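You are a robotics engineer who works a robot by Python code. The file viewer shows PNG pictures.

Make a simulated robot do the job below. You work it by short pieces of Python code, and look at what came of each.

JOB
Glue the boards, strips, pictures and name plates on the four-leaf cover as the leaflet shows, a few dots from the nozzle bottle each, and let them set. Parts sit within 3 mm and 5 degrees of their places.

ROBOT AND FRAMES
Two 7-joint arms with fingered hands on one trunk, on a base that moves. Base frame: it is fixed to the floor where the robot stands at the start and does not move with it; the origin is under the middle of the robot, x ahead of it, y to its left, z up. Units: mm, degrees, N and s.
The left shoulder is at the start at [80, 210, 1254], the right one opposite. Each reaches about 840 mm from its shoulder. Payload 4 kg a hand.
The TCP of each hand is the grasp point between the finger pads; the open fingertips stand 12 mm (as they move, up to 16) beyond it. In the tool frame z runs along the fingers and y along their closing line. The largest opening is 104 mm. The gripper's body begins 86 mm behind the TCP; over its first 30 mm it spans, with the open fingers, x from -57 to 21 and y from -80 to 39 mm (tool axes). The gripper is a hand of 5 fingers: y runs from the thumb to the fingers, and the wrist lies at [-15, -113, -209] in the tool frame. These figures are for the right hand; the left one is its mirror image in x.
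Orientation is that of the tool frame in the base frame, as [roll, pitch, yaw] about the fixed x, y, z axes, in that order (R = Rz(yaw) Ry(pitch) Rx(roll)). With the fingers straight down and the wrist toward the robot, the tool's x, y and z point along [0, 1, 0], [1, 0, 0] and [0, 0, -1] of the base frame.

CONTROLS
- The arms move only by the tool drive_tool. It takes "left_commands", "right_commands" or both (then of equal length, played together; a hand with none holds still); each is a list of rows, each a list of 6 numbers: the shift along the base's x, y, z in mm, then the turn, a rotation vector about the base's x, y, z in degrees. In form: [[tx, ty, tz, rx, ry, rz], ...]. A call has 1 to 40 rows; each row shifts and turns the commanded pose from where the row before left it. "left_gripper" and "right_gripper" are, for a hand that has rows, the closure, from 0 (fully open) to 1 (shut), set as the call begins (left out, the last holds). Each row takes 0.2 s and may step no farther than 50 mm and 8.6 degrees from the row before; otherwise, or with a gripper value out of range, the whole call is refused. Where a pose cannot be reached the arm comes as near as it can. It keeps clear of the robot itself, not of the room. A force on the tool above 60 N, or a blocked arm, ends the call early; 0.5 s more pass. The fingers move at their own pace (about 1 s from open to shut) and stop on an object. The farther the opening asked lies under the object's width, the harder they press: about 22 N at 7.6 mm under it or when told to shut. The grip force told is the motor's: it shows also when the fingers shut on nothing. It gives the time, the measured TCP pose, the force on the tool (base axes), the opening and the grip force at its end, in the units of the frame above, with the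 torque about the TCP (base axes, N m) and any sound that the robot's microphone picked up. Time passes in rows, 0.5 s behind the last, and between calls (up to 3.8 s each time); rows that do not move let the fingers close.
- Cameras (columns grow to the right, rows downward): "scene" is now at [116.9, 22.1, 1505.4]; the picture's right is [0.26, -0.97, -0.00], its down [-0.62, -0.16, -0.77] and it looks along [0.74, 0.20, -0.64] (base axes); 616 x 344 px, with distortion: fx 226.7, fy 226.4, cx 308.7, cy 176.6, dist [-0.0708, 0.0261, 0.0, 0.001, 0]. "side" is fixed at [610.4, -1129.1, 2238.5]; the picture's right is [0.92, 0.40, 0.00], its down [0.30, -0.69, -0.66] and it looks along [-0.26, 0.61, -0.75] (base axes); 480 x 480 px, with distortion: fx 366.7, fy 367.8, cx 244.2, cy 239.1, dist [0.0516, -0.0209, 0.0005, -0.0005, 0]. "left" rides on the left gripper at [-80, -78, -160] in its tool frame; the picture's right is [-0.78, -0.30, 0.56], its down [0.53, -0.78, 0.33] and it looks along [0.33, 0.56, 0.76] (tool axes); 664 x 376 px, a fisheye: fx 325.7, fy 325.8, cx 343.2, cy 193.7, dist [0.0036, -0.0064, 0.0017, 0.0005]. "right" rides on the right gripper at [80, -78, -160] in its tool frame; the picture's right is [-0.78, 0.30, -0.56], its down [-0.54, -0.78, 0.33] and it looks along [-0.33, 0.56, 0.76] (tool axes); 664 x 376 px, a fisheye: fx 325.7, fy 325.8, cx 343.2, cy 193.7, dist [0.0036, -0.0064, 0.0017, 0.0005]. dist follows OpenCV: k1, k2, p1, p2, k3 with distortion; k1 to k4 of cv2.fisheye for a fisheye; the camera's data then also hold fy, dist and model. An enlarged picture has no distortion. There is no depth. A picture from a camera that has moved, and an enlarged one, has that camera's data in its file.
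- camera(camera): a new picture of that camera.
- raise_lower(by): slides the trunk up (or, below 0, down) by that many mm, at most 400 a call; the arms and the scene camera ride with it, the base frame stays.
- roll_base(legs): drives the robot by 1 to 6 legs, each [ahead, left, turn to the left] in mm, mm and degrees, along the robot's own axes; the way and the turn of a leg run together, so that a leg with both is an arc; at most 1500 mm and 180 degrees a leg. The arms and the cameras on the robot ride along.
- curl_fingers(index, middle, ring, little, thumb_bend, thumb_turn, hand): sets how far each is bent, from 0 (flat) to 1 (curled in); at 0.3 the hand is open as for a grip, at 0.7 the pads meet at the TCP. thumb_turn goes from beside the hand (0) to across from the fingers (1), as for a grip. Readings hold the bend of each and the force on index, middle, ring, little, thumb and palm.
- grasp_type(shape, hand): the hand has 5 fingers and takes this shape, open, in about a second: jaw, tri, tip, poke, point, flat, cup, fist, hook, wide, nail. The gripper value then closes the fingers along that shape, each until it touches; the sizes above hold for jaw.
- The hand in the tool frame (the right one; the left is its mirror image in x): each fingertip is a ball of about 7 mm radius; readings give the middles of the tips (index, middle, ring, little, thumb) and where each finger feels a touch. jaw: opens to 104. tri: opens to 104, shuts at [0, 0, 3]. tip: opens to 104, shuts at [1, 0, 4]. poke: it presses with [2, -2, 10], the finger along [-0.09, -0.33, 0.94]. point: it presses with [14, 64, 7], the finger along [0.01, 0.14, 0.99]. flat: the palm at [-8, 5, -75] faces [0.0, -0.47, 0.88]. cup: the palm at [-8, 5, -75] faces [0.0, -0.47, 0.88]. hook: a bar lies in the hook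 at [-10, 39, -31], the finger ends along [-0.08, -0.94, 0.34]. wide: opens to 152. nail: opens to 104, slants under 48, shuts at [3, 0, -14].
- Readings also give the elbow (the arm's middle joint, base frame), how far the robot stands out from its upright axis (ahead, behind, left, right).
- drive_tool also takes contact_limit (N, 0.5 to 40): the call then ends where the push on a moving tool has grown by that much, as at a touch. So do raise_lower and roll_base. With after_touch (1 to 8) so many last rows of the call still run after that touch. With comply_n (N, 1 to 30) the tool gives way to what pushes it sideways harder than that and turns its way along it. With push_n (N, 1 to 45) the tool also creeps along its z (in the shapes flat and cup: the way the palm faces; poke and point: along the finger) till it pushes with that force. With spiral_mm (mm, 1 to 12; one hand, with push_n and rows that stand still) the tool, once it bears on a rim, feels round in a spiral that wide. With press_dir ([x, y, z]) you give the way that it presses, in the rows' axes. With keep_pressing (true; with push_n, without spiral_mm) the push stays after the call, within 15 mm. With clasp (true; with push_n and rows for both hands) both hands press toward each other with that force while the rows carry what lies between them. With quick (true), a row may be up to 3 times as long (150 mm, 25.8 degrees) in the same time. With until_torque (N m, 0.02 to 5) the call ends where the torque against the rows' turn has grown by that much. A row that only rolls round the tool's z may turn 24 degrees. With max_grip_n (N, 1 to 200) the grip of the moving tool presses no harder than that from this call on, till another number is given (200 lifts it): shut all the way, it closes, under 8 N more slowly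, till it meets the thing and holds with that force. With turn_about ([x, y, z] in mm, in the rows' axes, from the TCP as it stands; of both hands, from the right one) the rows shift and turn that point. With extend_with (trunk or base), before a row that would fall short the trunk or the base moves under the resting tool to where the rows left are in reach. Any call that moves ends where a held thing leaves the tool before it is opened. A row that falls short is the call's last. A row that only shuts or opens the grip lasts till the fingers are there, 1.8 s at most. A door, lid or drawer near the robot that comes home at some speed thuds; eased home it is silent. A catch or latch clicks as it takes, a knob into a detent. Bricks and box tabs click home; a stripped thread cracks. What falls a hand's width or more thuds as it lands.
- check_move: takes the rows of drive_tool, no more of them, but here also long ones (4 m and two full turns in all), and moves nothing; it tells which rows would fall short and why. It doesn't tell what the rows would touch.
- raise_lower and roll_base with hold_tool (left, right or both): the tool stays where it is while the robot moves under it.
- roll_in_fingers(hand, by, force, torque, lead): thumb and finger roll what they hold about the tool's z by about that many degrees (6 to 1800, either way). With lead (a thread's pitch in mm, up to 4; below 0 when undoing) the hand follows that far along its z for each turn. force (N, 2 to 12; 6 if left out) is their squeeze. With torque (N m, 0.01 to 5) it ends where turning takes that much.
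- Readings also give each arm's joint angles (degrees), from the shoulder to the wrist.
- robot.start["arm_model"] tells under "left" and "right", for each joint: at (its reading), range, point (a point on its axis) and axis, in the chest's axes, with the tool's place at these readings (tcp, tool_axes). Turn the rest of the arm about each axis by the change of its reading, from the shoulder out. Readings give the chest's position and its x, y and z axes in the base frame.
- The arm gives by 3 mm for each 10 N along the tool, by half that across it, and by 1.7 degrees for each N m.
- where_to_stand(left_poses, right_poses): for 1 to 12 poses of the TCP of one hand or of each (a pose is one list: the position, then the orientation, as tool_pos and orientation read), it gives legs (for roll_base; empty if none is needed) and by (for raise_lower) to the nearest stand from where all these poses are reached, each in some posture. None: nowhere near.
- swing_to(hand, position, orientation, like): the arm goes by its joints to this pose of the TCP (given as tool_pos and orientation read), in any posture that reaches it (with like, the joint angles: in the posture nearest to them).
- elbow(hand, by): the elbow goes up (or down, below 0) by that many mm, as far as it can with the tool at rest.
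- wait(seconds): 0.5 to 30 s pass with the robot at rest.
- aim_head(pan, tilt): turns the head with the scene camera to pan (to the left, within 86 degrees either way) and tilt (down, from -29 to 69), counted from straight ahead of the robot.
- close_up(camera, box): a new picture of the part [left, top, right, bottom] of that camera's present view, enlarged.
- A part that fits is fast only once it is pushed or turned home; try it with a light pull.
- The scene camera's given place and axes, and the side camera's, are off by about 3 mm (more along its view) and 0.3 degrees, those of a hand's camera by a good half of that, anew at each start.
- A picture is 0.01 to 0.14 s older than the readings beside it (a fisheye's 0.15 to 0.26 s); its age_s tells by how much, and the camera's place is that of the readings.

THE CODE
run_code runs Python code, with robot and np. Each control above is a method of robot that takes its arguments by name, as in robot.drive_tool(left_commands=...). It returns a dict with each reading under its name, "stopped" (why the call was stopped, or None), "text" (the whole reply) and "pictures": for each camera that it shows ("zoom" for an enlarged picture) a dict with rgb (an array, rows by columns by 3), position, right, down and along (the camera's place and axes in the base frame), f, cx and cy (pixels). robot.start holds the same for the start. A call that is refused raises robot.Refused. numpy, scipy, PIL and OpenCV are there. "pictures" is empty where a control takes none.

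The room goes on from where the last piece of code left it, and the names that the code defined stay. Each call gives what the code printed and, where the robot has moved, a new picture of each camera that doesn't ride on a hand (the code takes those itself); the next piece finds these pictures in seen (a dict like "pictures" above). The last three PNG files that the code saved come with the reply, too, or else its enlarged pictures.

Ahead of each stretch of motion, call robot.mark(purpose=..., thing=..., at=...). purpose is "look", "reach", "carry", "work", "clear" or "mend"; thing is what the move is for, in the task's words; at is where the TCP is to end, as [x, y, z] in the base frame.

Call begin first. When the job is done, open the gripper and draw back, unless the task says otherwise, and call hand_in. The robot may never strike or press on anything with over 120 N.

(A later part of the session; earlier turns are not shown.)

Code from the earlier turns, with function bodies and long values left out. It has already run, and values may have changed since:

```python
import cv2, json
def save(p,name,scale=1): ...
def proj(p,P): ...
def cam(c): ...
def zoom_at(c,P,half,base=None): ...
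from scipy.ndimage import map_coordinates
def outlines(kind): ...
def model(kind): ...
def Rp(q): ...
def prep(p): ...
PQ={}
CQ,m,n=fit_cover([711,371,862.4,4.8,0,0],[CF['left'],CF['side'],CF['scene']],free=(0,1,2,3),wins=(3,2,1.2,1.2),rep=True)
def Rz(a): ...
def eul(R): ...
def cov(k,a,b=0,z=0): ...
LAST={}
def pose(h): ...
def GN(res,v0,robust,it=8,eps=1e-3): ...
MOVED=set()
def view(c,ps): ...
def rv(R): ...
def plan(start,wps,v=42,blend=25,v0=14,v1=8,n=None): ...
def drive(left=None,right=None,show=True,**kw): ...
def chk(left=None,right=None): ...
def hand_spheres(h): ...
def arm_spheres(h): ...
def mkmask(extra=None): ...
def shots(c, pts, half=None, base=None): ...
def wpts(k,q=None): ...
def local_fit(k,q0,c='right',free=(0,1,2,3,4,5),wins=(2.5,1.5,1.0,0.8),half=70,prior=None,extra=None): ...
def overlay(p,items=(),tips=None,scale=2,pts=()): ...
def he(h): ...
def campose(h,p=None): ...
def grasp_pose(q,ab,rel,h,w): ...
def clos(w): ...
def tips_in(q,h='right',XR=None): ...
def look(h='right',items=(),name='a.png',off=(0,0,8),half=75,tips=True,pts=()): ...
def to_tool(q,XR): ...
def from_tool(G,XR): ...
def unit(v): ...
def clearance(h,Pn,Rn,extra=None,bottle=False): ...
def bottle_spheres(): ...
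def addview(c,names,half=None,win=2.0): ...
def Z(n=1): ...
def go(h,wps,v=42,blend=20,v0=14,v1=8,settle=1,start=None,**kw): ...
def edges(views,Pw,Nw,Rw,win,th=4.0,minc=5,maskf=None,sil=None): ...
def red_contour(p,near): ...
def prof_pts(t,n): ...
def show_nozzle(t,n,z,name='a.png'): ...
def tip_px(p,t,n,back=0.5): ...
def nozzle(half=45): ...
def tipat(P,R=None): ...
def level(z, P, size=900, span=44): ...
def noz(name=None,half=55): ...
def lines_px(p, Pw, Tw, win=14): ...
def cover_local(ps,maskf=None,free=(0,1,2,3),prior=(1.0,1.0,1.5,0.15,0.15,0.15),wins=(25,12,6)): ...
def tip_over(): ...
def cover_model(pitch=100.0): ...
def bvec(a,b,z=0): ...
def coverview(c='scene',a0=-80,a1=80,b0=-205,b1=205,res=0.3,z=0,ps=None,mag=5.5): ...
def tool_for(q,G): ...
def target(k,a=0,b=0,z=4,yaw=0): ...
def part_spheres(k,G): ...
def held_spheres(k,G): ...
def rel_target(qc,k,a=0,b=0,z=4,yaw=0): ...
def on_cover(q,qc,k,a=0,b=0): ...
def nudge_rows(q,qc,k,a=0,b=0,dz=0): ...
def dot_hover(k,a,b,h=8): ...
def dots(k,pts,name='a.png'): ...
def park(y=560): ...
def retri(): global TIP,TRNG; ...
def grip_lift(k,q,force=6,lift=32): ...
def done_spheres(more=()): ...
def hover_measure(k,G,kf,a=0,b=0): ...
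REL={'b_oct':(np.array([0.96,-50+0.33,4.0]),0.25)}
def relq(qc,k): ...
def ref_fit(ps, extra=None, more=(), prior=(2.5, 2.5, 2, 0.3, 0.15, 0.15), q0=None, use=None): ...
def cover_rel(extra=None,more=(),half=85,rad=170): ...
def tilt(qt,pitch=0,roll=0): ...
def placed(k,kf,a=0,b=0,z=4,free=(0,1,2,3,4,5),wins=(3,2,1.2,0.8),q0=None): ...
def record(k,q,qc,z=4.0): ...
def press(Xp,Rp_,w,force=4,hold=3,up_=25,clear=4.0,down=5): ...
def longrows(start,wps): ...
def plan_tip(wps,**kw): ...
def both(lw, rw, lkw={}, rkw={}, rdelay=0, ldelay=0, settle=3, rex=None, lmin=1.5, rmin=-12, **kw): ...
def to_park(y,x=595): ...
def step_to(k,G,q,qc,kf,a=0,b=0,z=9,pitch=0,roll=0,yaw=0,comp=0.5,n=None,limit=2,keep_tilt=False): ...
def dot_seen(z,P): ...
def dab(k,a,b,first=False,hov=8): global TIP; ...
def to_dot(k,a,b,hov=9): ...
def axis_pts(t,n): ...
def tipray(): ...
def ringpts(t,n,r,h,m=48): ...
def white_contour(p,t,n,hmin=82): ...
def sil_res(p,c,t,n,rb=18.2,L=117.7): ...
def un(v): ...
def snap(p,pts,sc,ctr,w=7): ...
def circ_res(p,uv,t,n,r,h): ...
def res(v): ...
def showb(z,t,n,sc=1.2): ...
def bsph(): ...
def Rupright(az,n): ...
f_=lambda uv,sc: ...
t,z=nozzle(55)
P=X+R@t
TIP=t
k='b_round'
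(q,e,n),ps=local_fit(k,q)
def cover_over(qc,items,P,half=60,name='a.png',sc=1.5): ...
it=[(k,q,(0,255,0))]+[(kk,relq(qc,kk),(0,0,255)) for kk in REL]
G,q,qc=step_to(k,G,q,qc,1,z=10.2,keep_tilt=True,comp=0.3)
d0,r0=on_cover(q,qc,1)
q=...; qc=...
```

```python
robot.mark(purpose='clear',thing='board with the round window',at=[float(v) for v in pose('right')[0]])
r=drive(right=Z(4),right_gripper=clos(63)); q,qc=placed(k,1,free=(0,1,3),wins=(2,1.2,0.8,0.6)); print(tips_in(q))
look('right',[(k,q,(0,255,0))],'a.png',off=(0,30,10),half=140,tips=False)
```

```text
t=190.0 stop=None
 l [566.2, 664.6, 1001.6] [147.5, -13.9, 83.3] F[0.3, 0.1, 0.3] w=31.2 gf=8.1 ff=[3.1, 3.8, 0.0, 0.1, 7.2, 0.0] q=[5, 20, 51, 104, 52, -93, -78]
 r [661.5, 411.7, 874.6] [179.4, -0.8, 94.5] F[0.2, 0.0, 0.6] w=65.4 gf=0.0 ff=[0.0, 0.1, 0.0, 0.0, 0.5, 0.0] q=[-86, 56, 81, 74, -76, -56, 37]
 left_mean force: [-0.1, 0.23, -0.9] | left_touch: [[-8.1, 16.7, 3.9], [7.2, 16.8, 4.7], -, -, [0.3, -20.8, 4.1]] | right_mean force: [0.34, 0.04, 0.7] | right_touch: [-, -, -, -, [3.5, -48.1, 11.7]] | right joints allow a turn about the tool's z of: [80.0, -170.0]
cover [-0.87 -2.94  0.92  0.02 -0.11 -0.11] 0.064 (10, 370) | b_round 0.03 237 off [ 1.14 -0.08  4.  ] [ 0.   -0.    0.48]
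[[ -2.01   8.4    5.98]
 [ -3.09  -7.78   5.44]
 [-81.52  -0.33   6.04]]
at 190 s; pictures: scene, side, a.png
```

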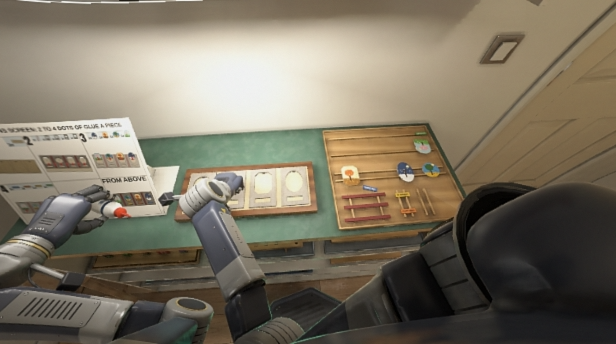

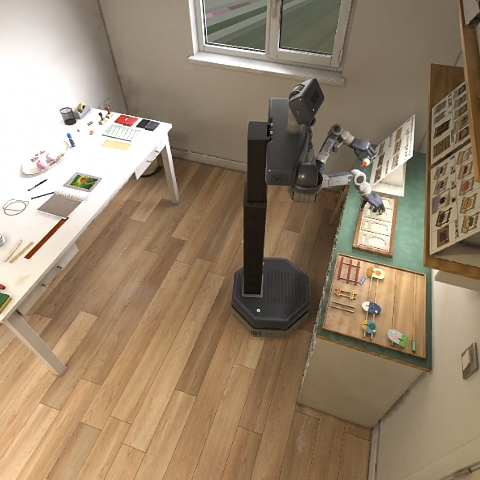

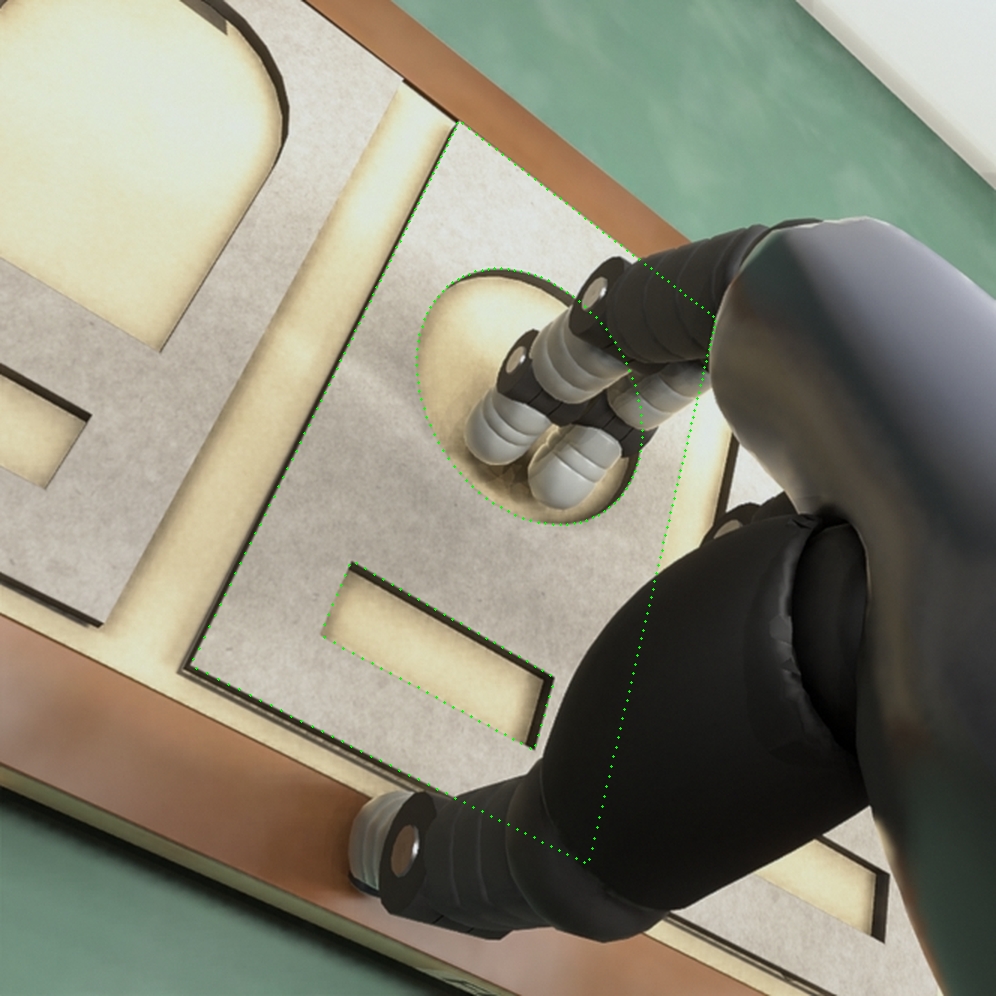

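```python
record(k,q,qc); Xp,Rp_=grasp_pose(q,(14.5,0),0,8.7,70); print(Xp-campose('right')[0])
robot.mark(purpose='work',thing='board with the round window',at=[float(v) for v in Xp])
r=press(Xp,Rp_,70)
q,qc=placed(k,1,free=(0,1,3),wins=(1.5,1.0,0.8,0.6)); record(k,q,qc)
look('right',[(k,q,(0,255,0))],'a.png',off=(0,0,30),half=140,tips=False)
```

```text
[54.25  4.76  2.88]
press 195.0 None ['a touch in row 5; it went on from row 6'] [713.9, 414.4, 902.6] 66.8
cover [ 0.63 -1.26  2.95  0.   -0.11 -0.09] 0.072 (0, 569) | b_round 0.06 317 off [ 1.15 -0.07  4.  ] [ 0.   -0.    0.43]
at 195 s; pictures: scene, side, a.png
```

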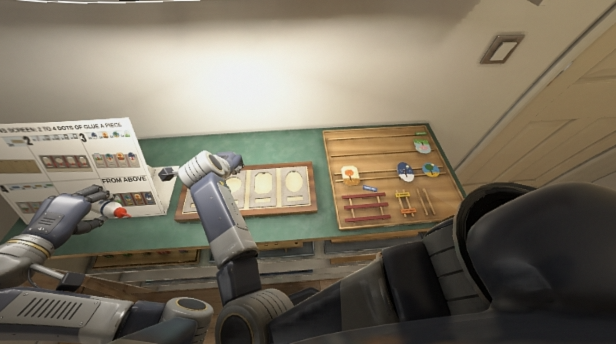

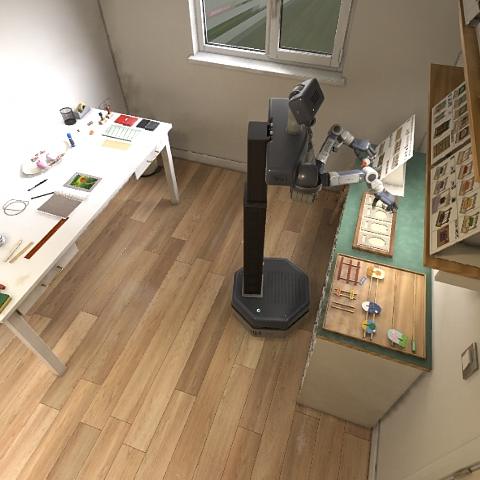

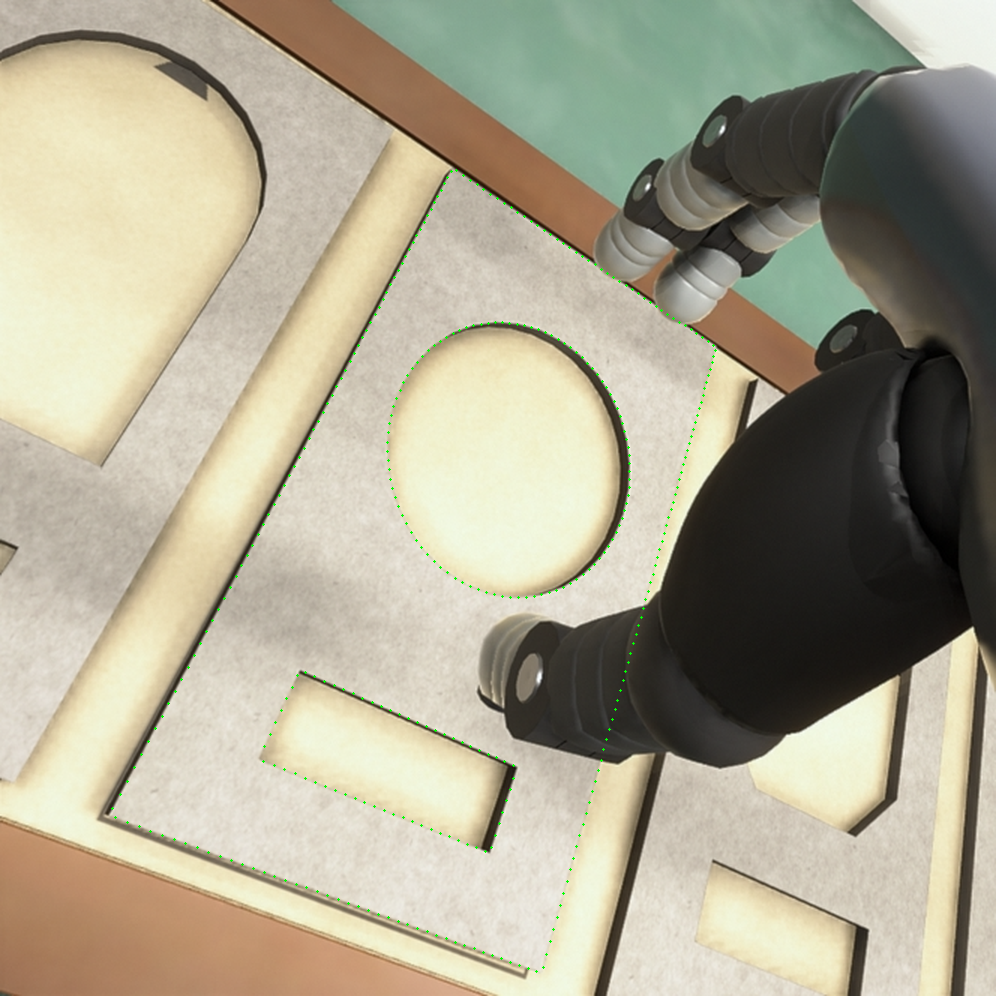

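```python
for s_ in ('s1','s2','s3'):
    if PQ[s_][3]>0: PQ[s_][3]-=180
    print(s_,PQ[s_])
k='s1'; XGr,RGr=grasp_pose(PQ[k],(0,0),90,0,10); X,R=campose('right')
robot.mark(purpose='reach',thing='red strip',at=[float(v) for v in XGr+[0,0,22]])
r=both(to_dot(0.5,50,0,hov=11),[(X+[0,-40,22],None),(XGr+[0,60,55],RGr),(XGr+[0,0,36],RGr),(XGr+[0,0,22],RGr)],ldelay=4,right_gripper=clos(21))
(q,e,n),ps=local_fit(k,PQ[k],free=(0,1,3),wins=(5,3,1.5,1)); print(q,e,n); (q,e,n),ps=local_fit(k,q,free=(0,1,2,3),wins=(1.5,1,0.8)); print(q,e,n); print(tips_in(q)); look('right',[(k,q,(0,255,0))],'b.png',off=(0,0,25),half=140)
t,z=nozzle(55); print(t,TIP); X,R=campose('left'); P=X+R@t; print((P-cov(0.5,0,0))@Rz(CQ[3])); save(level(z,P),'a.png')
```

```text
s1 [683.45  -3.74 857.77 -84.91   0.    -0.  ]
s2 [647.6   -6.86 857.77 -84.93   0.    -0.  ]
s3 [606.21  -5.74 857.78 -84.86   0.    -0.  ]
L 22 {'bench': (29, 12, 19), 'cover': (5, 12, 19)}
R 16 {'bench': (28, 11, 2), 'tray': (11, 11, 2)}
t=200.0 stop=None
 l [792.5, 468.9, 937.5] [-117.9, -68.2, -27.9] F[-0.7, 1.0, -1.7] w=30.0 gf=7.7 ff=[3.8, 3.5, 0.0, 0.1, 6.8, 0.1] q=[-27, 13, 19, 86, 19, -31, -124]
 r [682.7, -4.1, 883.6] [176.6, -0.2, 95.3] F[0.2, -0.1, 1.1] w=21.4 gf=0.1 ff=[0.0, 0.0, 0.1, 0.0, 0.0, 0.1] q=[-84, 28, 129, 124, 4, -73, -41]
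 left_mean force: [-0.01, 0.06, -1.08] | left_touch: [[-7.9, 18.1, 3.2], [7.2, 16.7, 4.9], -, -, [0.4, -19.1, 3.6]] | right_mean force: [-0.05, 0.17, 0.16] | left joints allow a turn about the tool's z of: [160.0, -20.0] | right joints allow a turn about the tool's z of: [230.0, -130.0]
Traceback (most recent call last):
  File "code110", line 7, in <module>
    (q,e,n),ps=local_fit(k,PQ[k],free=(0,1,3),wins=(5,3,1.5,1)); print(q,e,n); (q,e,n),ps=local_fit(k,q,free=(0,1,2,3),wins=(1.5,1,0.8)); print(q,e,n); print(tips_in(q)); look('right',[(k,q,(0,255,0))],'b.png',off=(0,0,25),half=140)
               ~~~~~~~~~^^^^^^^^^^^^^^^^^^^^^^^^^^^^^^^^^^^^^^^
  File "code29", line 9, in local_fit
    return fit(k,q0,[ps],free=free,wins=wins,maskf=mk,prior=prior),ps
           ~~~^^^^^^^^^^^^^^^^^^^^^^^^^^^^^^^^^^^^^^^^^^^^^^^^^^^^
  File "code12", line 62, in fit
    ii=np.array([o[0] for o in ob]); L=P[ii]+np.c_[np.zeros((len(ob),2)),[o[1] for o in ob]]
                                       ~^^^^
IndexError: arrays used as indices must be of integer (or boolean) type
at 200 s; pictures: scene, side, 1413_zoom.png, 1414_zoom.png
```

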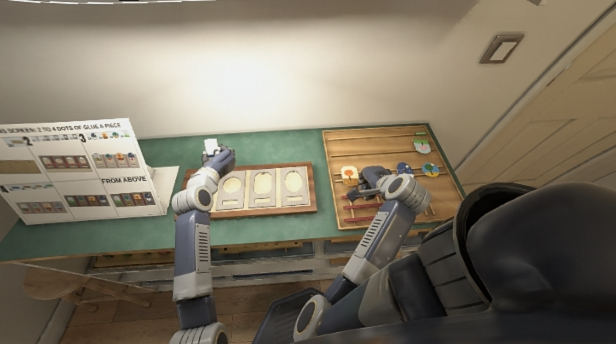

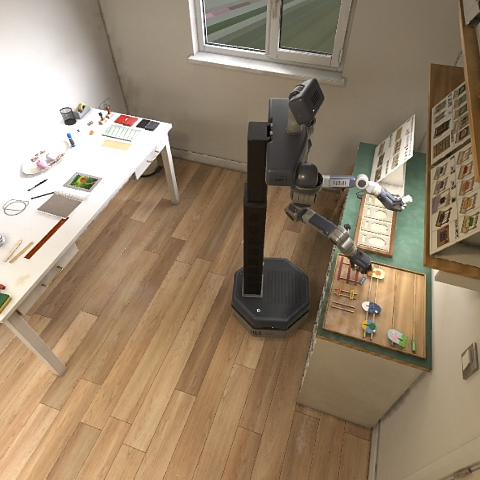

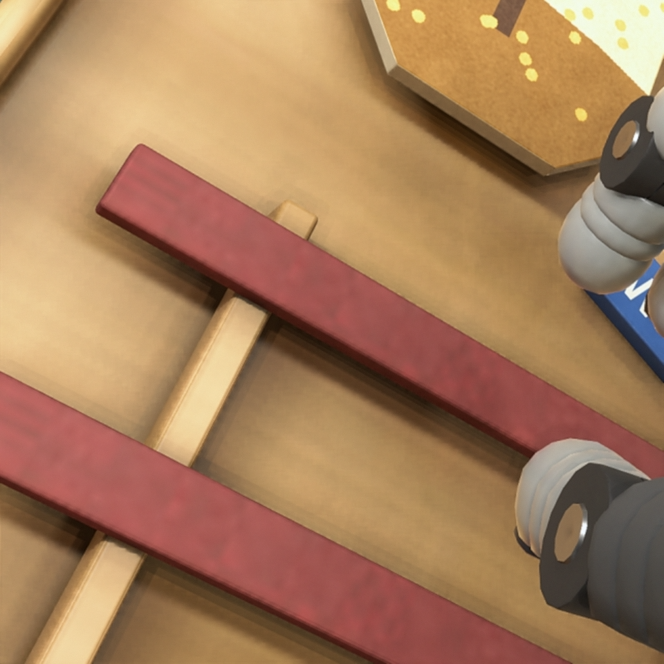

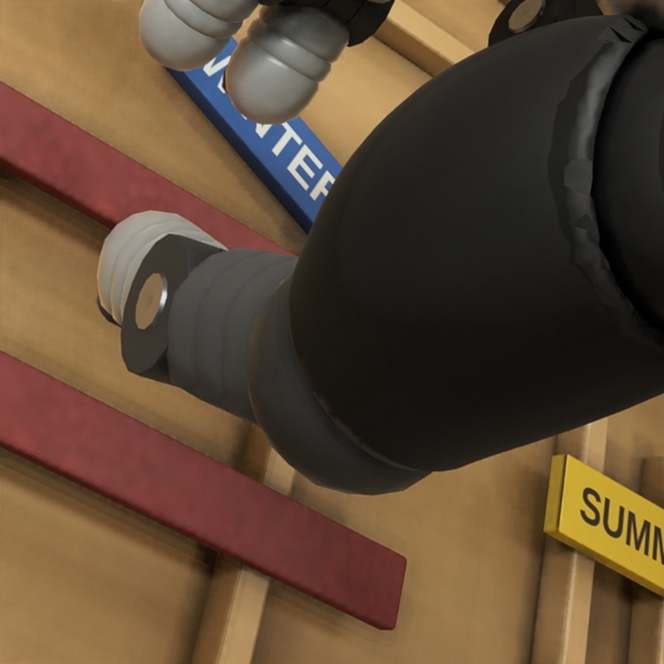

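```python
X,R=campose('right'); p=cam('right'); W=wpts('s1')
S=np.vstack([hand_spheres('right'),arm_spheres('right')]); dd=np.linalg.norm(S[:,:3]-p['position'],axis=1)-S[:,3]; print(np.sort(dd)[:6],np.argsort(dd)[:6]); print(mkmask()(p,W).mean())
ps=view('right',shots('right',W[::3],70)); P,N,I=model('s1'); Rq=Rp(PQ['s1']); print(len(edges([ps],P@Rq.T+PQ['s1'][:3],N@Rq.T,Rq,3)),len(edges([ps],P@Rq.T+PQ['s1'][:3],N@Rq.T,Rq,3,maskf=mkmask())))
look('right',[(kk,PQ[kk],(0,255,0)) for kk in('s1','s2','s3','n_winter')],'b.png',off=(10,-20,25),half=150)
t,z=nozzle(55); print(t,TIP); X,R=campose('left'); P=X+R@t; print((P-cov(0.5,0,0))@Rz(CQ[3])); save(level(z,P),'a.png'); print(LAST['left_fingertips'])
```

```text
[45.15 45.17 52.89 54.88 54.88 57.96] [29 33 34 31 32 28]
0.5666666666666667
90 73
[-71.07   1.03 -23.28] [-72.07   0.07 -22.66]
[54.59 -2.8  11.74]
[[-7.9, 22.5, 4.4], [8.7, 21.7, 3.9], [25.8, -5.3, -65.3], [37.5, -6.1, -69.8], [-0.1, -25.5, 3.4]]
at 200 s; pictures: b.png, a.png
```

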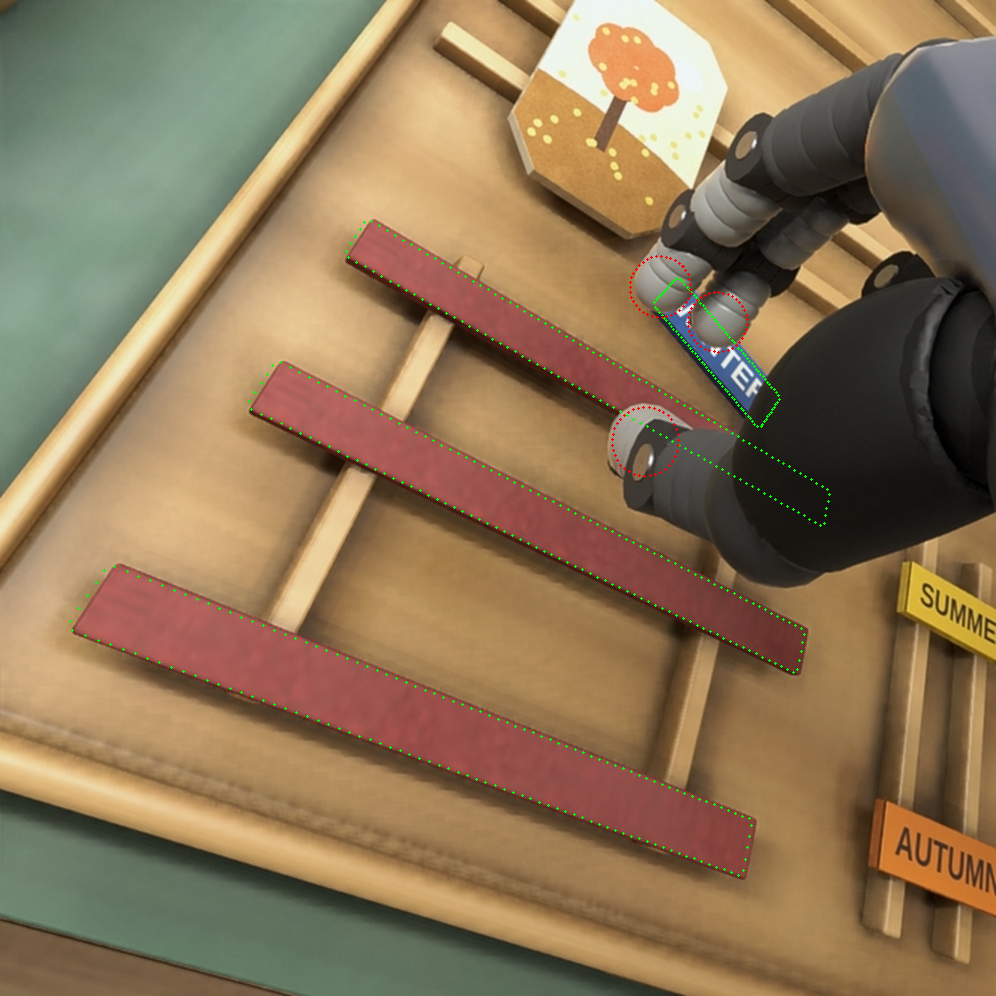

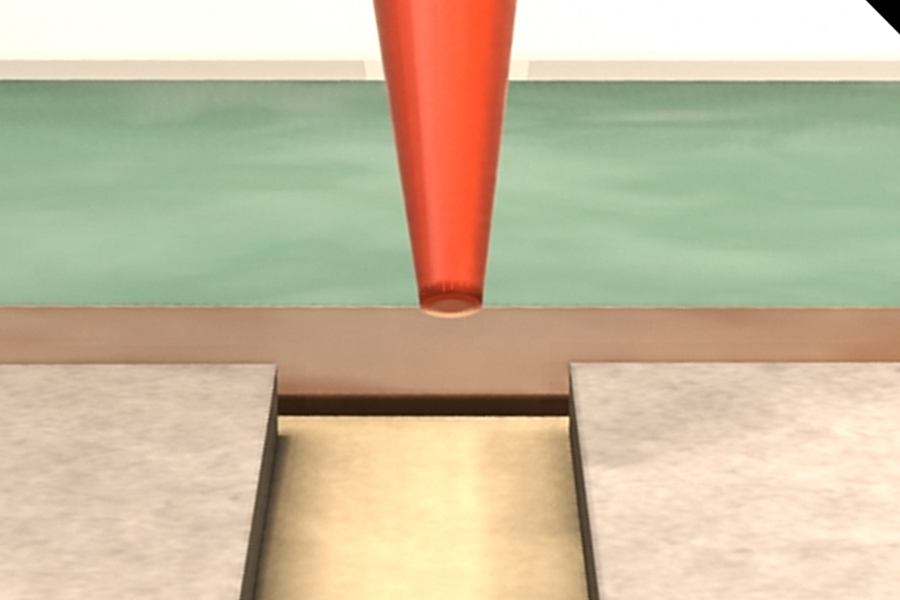

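```python
def sil_model(k):
    V=np.array(outlines(k)[0][0],float); lo,hi=V.min(0),V.max(0); P=[];N=[]
    for ax in (0,1):
        L=hi[1-ax]-lo[1-ax]; m=int(np.clip(L/0.6,12,60)); t=np.linspace(lo[1-ax]+1.2,hi[1-ax]-1.2,m)
        for sg,v in((1,hi[ax]),(-1,lo[ax])):
            p=np.zeros((m,3)); p[:,ax]=v; p[:,1-ax]=t; n=np.zeros((m,3)); n[:,ax]=sg; P.append(p);N.append(n)
    return np.vstack(P),np.vstack(N)
def sil_obs(k,q,ps,w,mk,lw=0.35):
    P,N=sil_model(k); R=Rp(q); pos=ps[0]['position']; dv=(pos-q[:3])@R-P; vis=(dv*N).sum(1)>0; L=P.copy(); L[vis,2]=-3.85; L[~vis,2]=-0.15
    W=L@R.T+q[:3]; Nw=N@R.T; Tw=np.cross(R[:,2],Nw); best=np.full(len(W),-1.); bi=np.zeros(len(W),int); out=[]
    for j,p in enumerate(ps):
        uv=proj(p,W);H,Wd=p['rgb'].shape[:2]; m=np.minimum(np.minimum(uv[:,0],Wd-uv[:,0]),np.minimum(uv[:,1],H-uv[:,1])); bi=np.where(m>best,j,bi); best=np.maximum(best,m)
    s=np.arange(-w-.2,w+.21,.1)
    for j,p in enumerate(ps):
        ii=np.where((bi==j)&(best>12))[0]
        if len(ii): ii=ii[mk(p,W[ii])]
        if not len(ii): continue
        f=prep(p); v=0
        for t in(-.4,0,.4):
            uv=proj(p,(W[ii,None]+s[None,:,None]*Nw[ii,None]+t*Tw[ii,None]).reshape(-1,3)); v=v+np.stack([map_coordinates(f[...,c],[uv[:,1],uv[:,0]],order=1,mode='nearest') for c in range(3)],-1).reshape(len(ii),len(s),3)/3
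        hue=np.arctan2(v[...,2]-128,v[...,1]-128); ch=np.hypot(v[...,2]-128,v[...,1]-128); u=np.stack([np.cos(hue),np.sin(hue)],-1)*np.minimum(ch,14)[...,None]*2
        ft=np.concatenate([v[...,:1]*lw,u],-1); g=np.linalg.norm(ft[:,4:]-ft[:,:-4],axis=2); s0=s[2:-2]
        for a,i in enumerate(ii):
            jj=(g[a]*np.exp(-.2*(s0/w)**2)).argmax()
            if 0<jj<len(s0)-1 and g[a,jj]>3:
                dd=g[a,jj-1]-2*g[a,jj]+g[a,jj+1]; o=s0[jj]+(np.clip(.05*(g[a,jj-1]-g[a,jj+1])/dd,-.1,.1) if dd<0 else 0); out.append((L[i],pos,unit(np.cross(W[i]+o*Nw[i]-pos,Tw[i]))))
    return out
def sil_fit(k,q0,views=None,prior=(5,5,.3,3,.3,.3),wins=(3,1.5,.8),c='right',half=70,extra=None,lw=0.35,qi=None):
    views=views or [view(c,shots(c,wpts(k,q0)[::3],half))]; mk=mkmask(extra); q=np.array(q0 if qi is None else qi,float); q0=np.array(q0,float)
    for w in wins:
        ob=[o for ps in views for o in sil_obs(k,q,ps,w,mk,lw)]; L,O,Nn=[np.array(x) for x in zip(*ob)]; sg=max(.15,w/5)
        q,r,sd=GN(lambda v:np.r_[((L@Rp(v).T+v[:3]-O)*Nn).sum(1)/sg,(v-q0)/prior*2.5],q,np.r_[np.ones(len(L),bool),np.zeros(6,bool)])
    return q,round(float(np.median(abs(r[:-6]))*sg),3),len(L)
for kk in('s2','s3'): print(kk,*sil_fit(kk,PQ[kk],prior=(5,5,5,3,3,.3)))
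q,e,n=sil_fit('s1',PQ['s1']); print(q,e,n)
HD=2.2; BOFF=-1.0
robot.mark(purpose='work',thing='glue dots for a red strip',at=[float(v) for v in tipat(cov(0.5,-48,0,2))])
dots(0.5,[(50,BOFF),(0,BOFF),(-50,BOFF)])
```

```text
s2 [646.01  -7.44 864.5  -83.89   4.35  -0.01] 0.06 116
s3 [605.84  -6.33 869.8  -84.74   2.1   -0.04] 0.027 96
[684.38  -4.6  857.8  -84.92   0.02   0.01] 0.023 76
dot 0.5 50 -1.0 tip [52.46 -0.1   0.78] score 0.39 (before 0.05) True t=201.2 [0.01, 0.08, -0.61] TIP [-71.07   1.03 -23.28]
dot 0.5 0 -1.0 tip [-0.01 -0.17  2.11] score 0.36 (before 0.05) True t=203.8 [-0.03, -0.16, -0.6] TIP [-71.     1.2  -23.38]
dot 0.5 -50 -1.0 tip [-45.9    0.99   3.1 ] score 0.07 (before 0.09) False t=206.3 [-0.34, 0.52, -0.53] TIP [-70.98   1.22 -23.4 ]
dot 0.5 -50 -1.0 tip [-46.26  -0.14   0.92] score 0.36 (before 0.09) True t=207.2 [0.19, 0.4, -1.42] TIP [-70.98   1.22 -23.4 ]
at 207 s; pictures: scene, side, a.png
```

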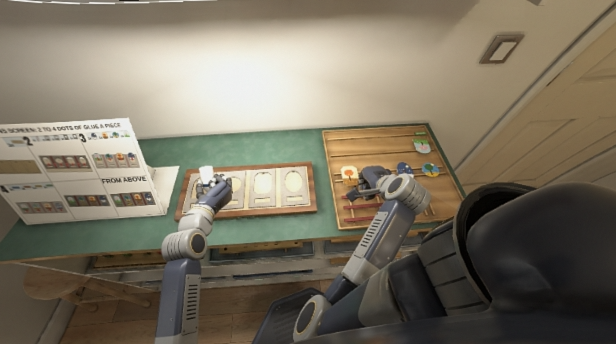

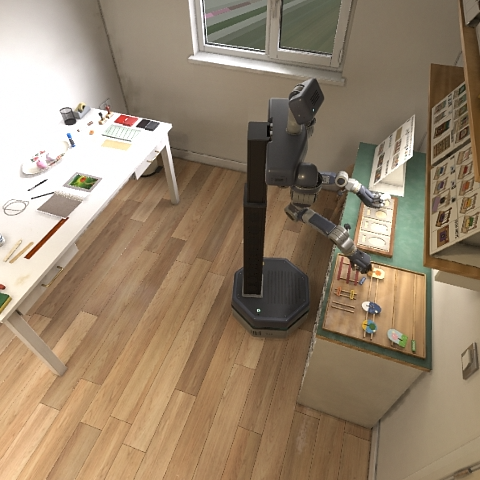

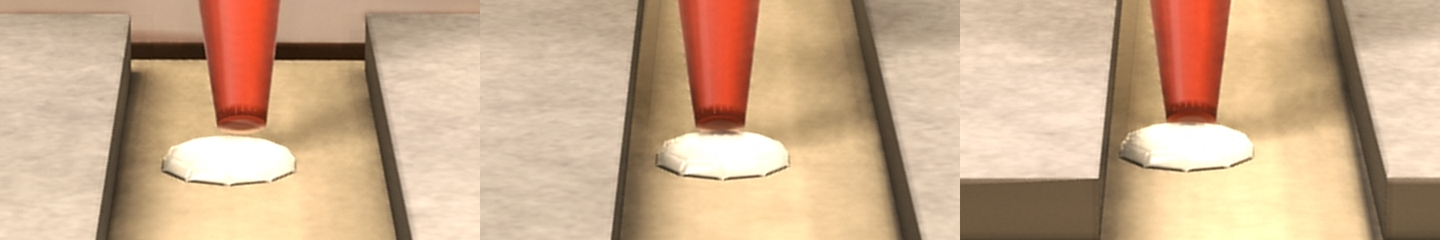

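```python
def sil_fit(k,q0,views=None,prior=(5,5,.3,3,.3,.3),wins=(3,1.5,.8),c='right',half=70,extra=None,lw=0.35,qi=None,db=(0.22,0.15),pr=False):
    views=views or [view(c,shots(c,wpts(k,q0)[::3],half))]; mk=mkmask(extra); q=np.r_[q0 if qi is None else qi,db[0]]; q0=np.r_[q0,db[0]]; prior=np.r_[prior,db[1]]; V=np.array(outlines(k)[0][0]).max(0)
    for w in wins:
        ob=[o for ps in views for o in sil_obs(k,q[:6],ps,w,mk,lw)]; L,O,Nn=[np.array(x) for x in zip(*ob)]; sg=max(.15,w/5); N=np.c_[np.sign(L[:,:2])*(abs(L[:,:2])>V-1e-6),np.zeros(len(L))]
        q,r,sd=GN(lambda v:np.r_[(((L+N*v[6])@Rp(v).T+v[:3]-O)*Nn).sum(1)/sg,(v-q0)/prior*2.5],q,np.r_[np.ones(len(L),bool),np.zeros(7,bool)])
    if pr: print('bias',q[6],'n',[(N[:,j]==s).sum() for j in(0,1) for s in(1,-1)],'sd',sd)
    return q[:6],round(float(np.median(abs(r[:-7]))*sg),3),len(L)
for kk in('s2','s3'): print(kk,*sil_fit(kk,PQ[kk],prior=(5,5,2,3,.3,.3),pr=True))
k='s1'; q,e,n=sil_fit(k,PQ[k],pr=True); print(q,e,n); print(tips_in(q))
```

```text
bias 0.3522030979223798 n [np.int64(7), np.int64(16), np.int64(41), np.int64(60)] sd [0.07 0.05 0.21 0.04 0.12 0.12 0.02]
s2 [646.77  -7.85 857.17 -84.98   0.05  -0.  ] 0.02 124
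bias 0.3930333522408567 n [np.int64(0), np.int64(16), np.int64(49), np.int64(35)] sd [0.05 0.06 0.75 0.04 0.12 0.12 0.03]
s3 [605.05  -6.67 858.76 -84.94   0.01  -0.02] 0.021 100
bias 0.32375135072885974 n [np.int64(0), np.int64(16), np.int64(36), np.int64(28)] sd [0.07 0.05 0.12 0.08 0.12 0.12 0.02]
[682.55  -4.65 857.79 -84.94   0.01   0.  ] 0.016 80
[[-10.41  16.81  22.99]
 [  6.59  16.94  23.27]
 [ -1.72 -17.72  22.88]]
at 207 s; pictures: 1483_zoom.png, 1485_zoom.png, 1486_zoom.png
```

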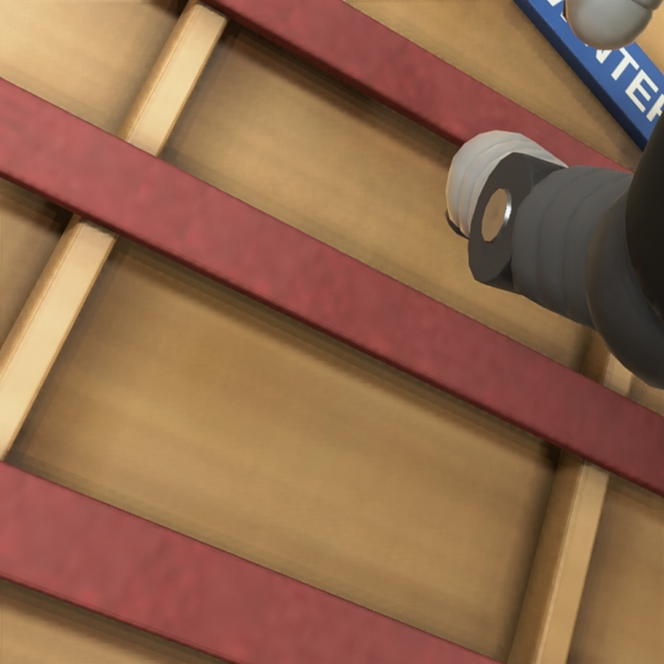

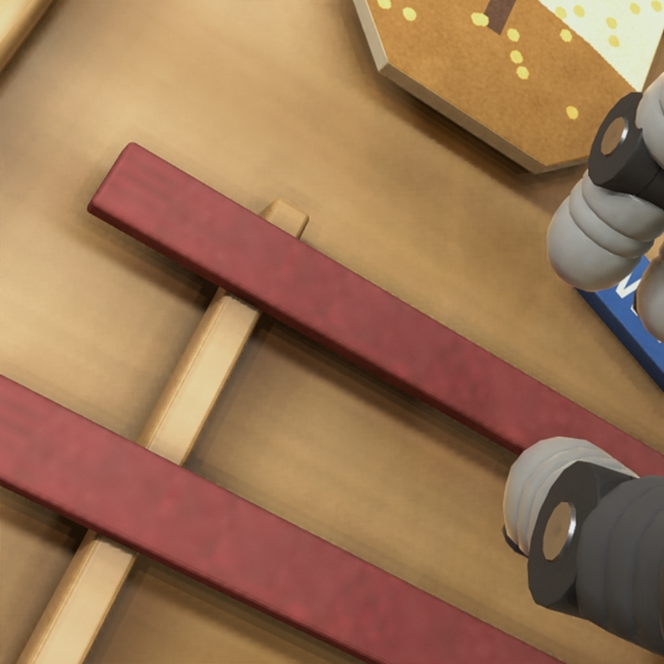

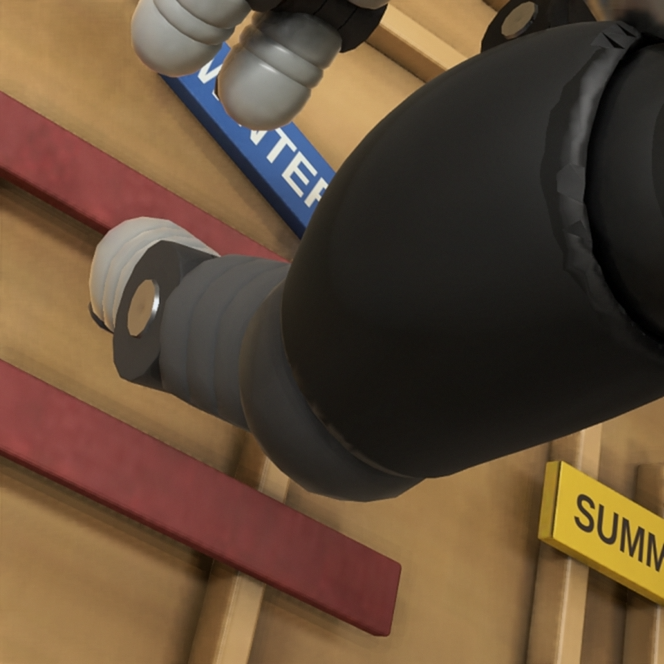

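```python
DB=(0.35,0.08); q0=PQ[k].copy(); q0[2]=857.3; q,e,n=sil_fit(k,q0,db=DB); XGr,RGr=grasp_pose(q,(0,0),90,0.6,10); X,R=campose('right'); print(XGr-X,rv(RGr@R.T))
robot.mark(purpose='reach',thing='red strip',at=[float(v) for v in XGr])
r=both(to_park(590,545),[(XGr+[0,0,8],RGr),(XGr,RGr)],rkw=dict(v=5,v0=4,v1=3,blend=4),rdelay=4)
q2,e,n=sil_fit('s2',PQ['s2'],prior=(5,5,2,3,.3,.3),db=DB,pr=True); print(q2); q0[2]=q2[2]
q,e,n=sil_fit(k,q0,db=DB); print(q,e,n); print(tips_in(q)); look('right',[(k,q,(0,255,0))],'b.png',off=(15,0,5),half=120); save(coverview('scene',-80,80,40,160,0.2),'a.png')
```

```text
[  0.86  -1.75 -22.51] [-0.09 -0.29 -0.15]
L 19 {}
R 12 {'bench': (6, 3, 2), 'tray': (-9, 3, 2)}
t=211.3 stop=None
 l [565.1, 662.4, 997.4] [147.8, -13.8, 83.1] F[-0.1, -0.2, -1.1] w=31.0 gf=7.6 ff=[3.3, 3.7, 0.0, 0.0, 7.1, 0.0] q=[6, 20, 50, 104, 52, -93, -78]
 r [681.2, -4.7, 861.9] [176.1, -0.1, 95.3] F[-0.2, -0.7, 0.2] w=21.4 gf=0.0 ff=[0.0, 0.1, 0.1, 0.0, 0.0, 0.0] q=[-85, 30, 134, 121, 7, -68, -45]
 left_mean force: [-0.24, 0.23, -0.88] | left_touch: [[-9.2, 16.9, 1.8], [7.8, 17.0, 5.2], -, -, [0.1, -19.6, 4.6]] | right_mean force: [-0.05, 0.08, -0.01] | left joints allow a turn about the tool's z of: [190.0, -310.0] | right joints allow a turn about the tool's z of: [60.0, -130.0]
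bias 0.3511283098926552 n [np.int64(0), np.int64(16), np.int64(28), np.int64(40)] sd [0.21 0.06 0.63 0.06 0.12 0.12 0.02]
[647.27  -9.11 857.83 -84.93   0.    -0.  ]
[683.24  -5.84 857.82 -84.88  -0.    -0.01] 0.016 88
[[ -9.14  16.76   0.17]
 [  7.86  16.9    0.44]
 [ -0.43 -17.77  -0.17]]
at 211 s; pictures: scene, side, b.png, a.png
```

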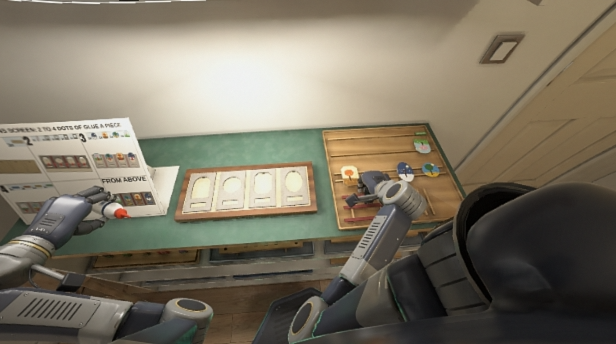

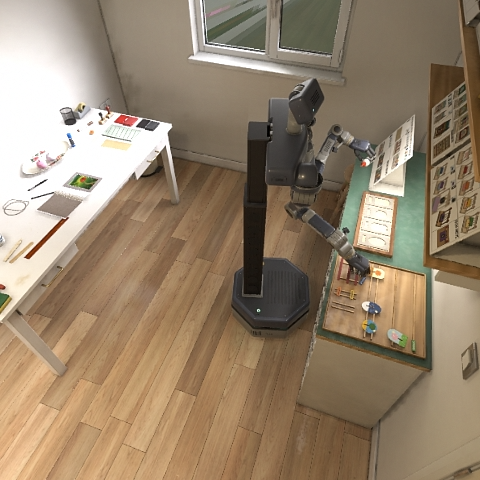

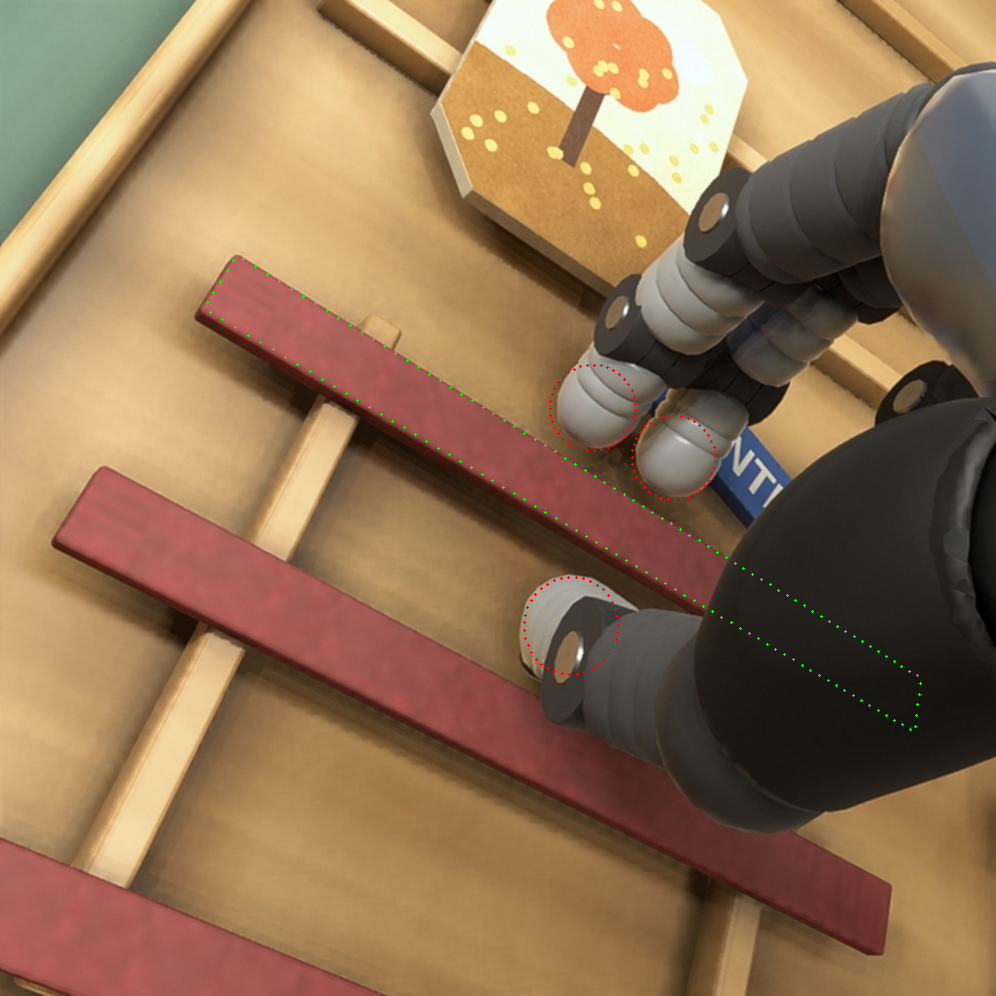

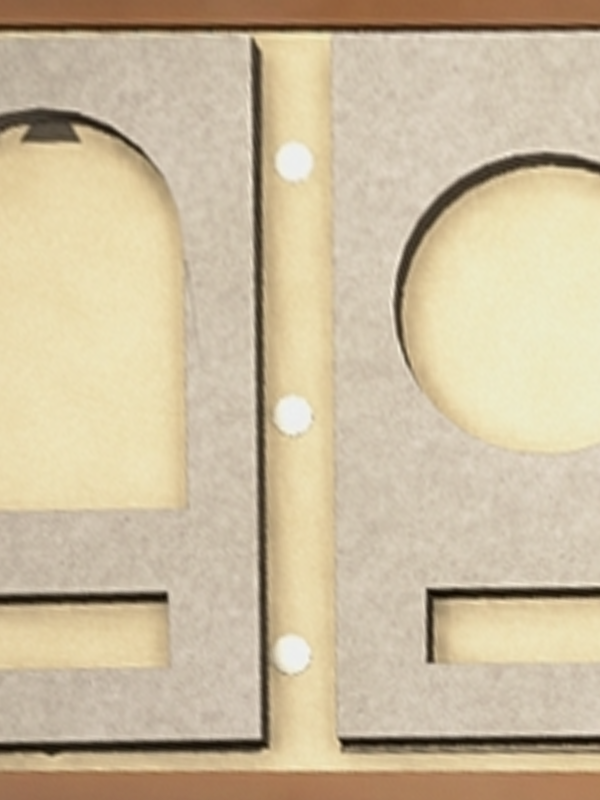

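```python
def pinch(k,q,force=5,n=4,prior=(5,5,.3,3,.3,.3)):
    r=drive(right=Z(n),right_gripper=1.0,max_grip_n=force,show=False); print('grip',r['clock'],r['right_grip_width'],r['right_finger forces'],r.get('right_touch'),r['right_mean force'])
    XR=campose('right'); q2,e,n=sil_fit(k,q,db=DB,prior=prior); print(k,'gripped',q2,e,n); print(tips_in(q2)); MOVED.add(k); return to_tool(q2,XR),q2
G,q=pinch(k,q); look('right',[(k,q,(0,255,0))],'b.png',off=(15,0,5),half=100)
qt=target(0.5,0,0,20); XT,RT=tool_for(qt,G); X,R=campose('right'); print(eul(RT))
wps=[(X+[0,0,30],None),(X+[0,60,55],Rz(12)@R),(XT+[0,-50,32],Rz(-6)@RT),(XT+[0,0,10],RT),(XT,RT)]
rows,P_,R_=plan((X,R),wps,v=42,blend=18,v0=6,v1=5); rows=np.vstack([rows,Z(3)]); print(len(rows),XT,clearance('right',P_[3:],R_[3:],part_spheres(k,G)),chk(right=rows)[:125])
```

```text
grip 212.8 7.7 [2.5, 2.5, 0.1, 0.0, 5.1, 0.1] [[8.9, 4.0, 2.5], [-7.8, 3.8, 4.2], None, None, [-0.5, -6.9, 2.8]] [0.21, 0.01, 0.04]
s1 gripped [681.58  -6.1  857.82 -85.06  -0.    -0.  ] 0.011 67
[[ -8.55  11.39   0.2 ]
 [  7.35  11.35  -0.64]
 [ -0.8  -11.72  -1.17]]
[ 176.15   -0.1  -174.95]
19 [695.44 467.27 884.18] {'bench': (29, 13, 2), 'cover': (5, 13, 2)} every row is in reach
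right fingertips at the last pose, as now bent (base frame): [[686.0, 477.0, 881.0], [702.0, 478.0, 881
at 213 s; pictures: scene, side, b.png
```

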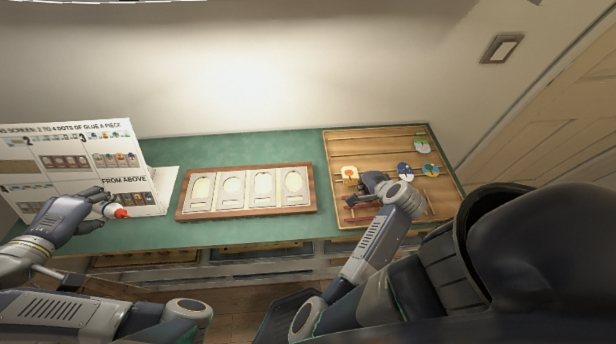

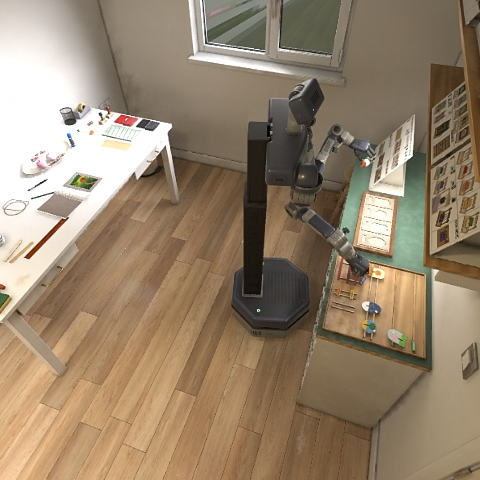

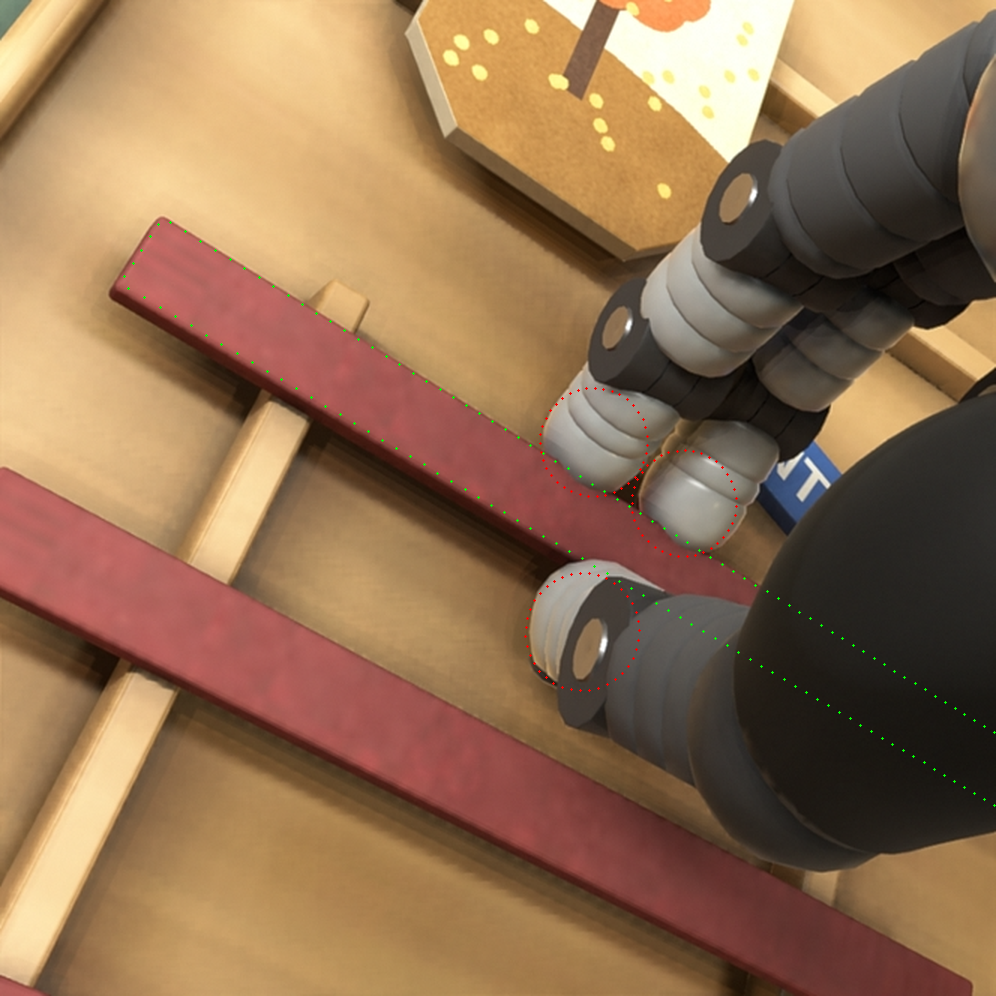

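```python
robot.mark(purpose='carry',thing='red strip',at=[float(v) for v in XT-[0,0,6]])
r=drive(right=rows)
def hov2(k,G,kf,a=0,b=0,prior=(3,3,.3,3,1.5,2),wins=(3,1.5,.8),sv='a.png',off=(20,0,10),half=125):
    XR=campose('right'); q0=from_tool(G,XR); q,e,n=sil_fit(k,q0,db=DB,prior=prior,wins=wins); G2=to_tool(q,XR); print(k,'in hand',e,n,'shift',G2[0]-G[0],'turn',rv(G2[1]@G[1].T))
    (qc,e,n),ps=cover_rel(np.vstack([held_spheres(k,G2),done_spheres()][:1])); print('cover',qc-CQ,e,n,'off',*on_cover(q,qc,kf,a,b),'tips',tips_in(q)[:,2])
    if sv: look('right',[(k,q,(0,255,0))]+[(kk,relq(qc,kk),(0,0,255)) for kk in REL if kk[0]=='b'],sv,off=off,half=half,tips=False)
    return G2,q,qc
G1,q,qc=hov2(k,G,0.5); X,R=campose('right'); save(overlay(view('scene',zoom_at('scene',X,36))[0],[(k,q,(0,255,0))],scale=1.5),'b.png'); save(overlay(view('side',zoom_at('side',X,28))[0],[(k,q,(0,255,0))],scale=1.5),'c.png')
```

```text
t=217.5 stop=None
 l [565.0, 662.8, 997.2] [147.8, -13.8, 83.1] F[-0.2, -0.5, -0.6] w=30.6 gf=7.7 ff=[3.1, 3.7, 0.0, 0.0, 7.2, 0.1] q=[6, 20, 50, 104, 52, -93, -78]
 r [696.0, 466.5, 883.2] [176.1, -0.2, -175.5] F[0.8, -0.4, -0.9] w=6.2 gf=4.9 ff=[2.8, 2.3, 0.1, 0.1, 5.0, 0.1] q=[-48, 52, 53, 55, -1, -77, -71]
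 left_mean force: [-0.05, -0.04, -0.76] | left_touch: [[-9.1, 17.7, 2.9], [8.6, 16.5, 4.5], -, -, [-1.1, -20.6, 3.1]] | right_mean force: [-0.03, -0.07, -0.1] | right_touch: [[9.1, 3.8, 3.8], [-9.2, 4.3, 4.2], -, -, [0.5, -6.5, 2.5]] | right joints allow a turn about the tool's z of: [140.0, -40.0]
s1 in hand 0.013 65 shift [ 0.41 -0.09 -0.01] turn [-0.14  0.51  1.53]
cover [ 0.66 -2.35 -0.32  0.1  -0.18  0.32] 0.053 (0, 336) off [ 0.58  1.53 18.63] [-0.11  0.86 -2.09] tips [-0.29 -0.76 -0.97]
at 217 s; pictures: scene, side, a.png, b.png, c.png
```

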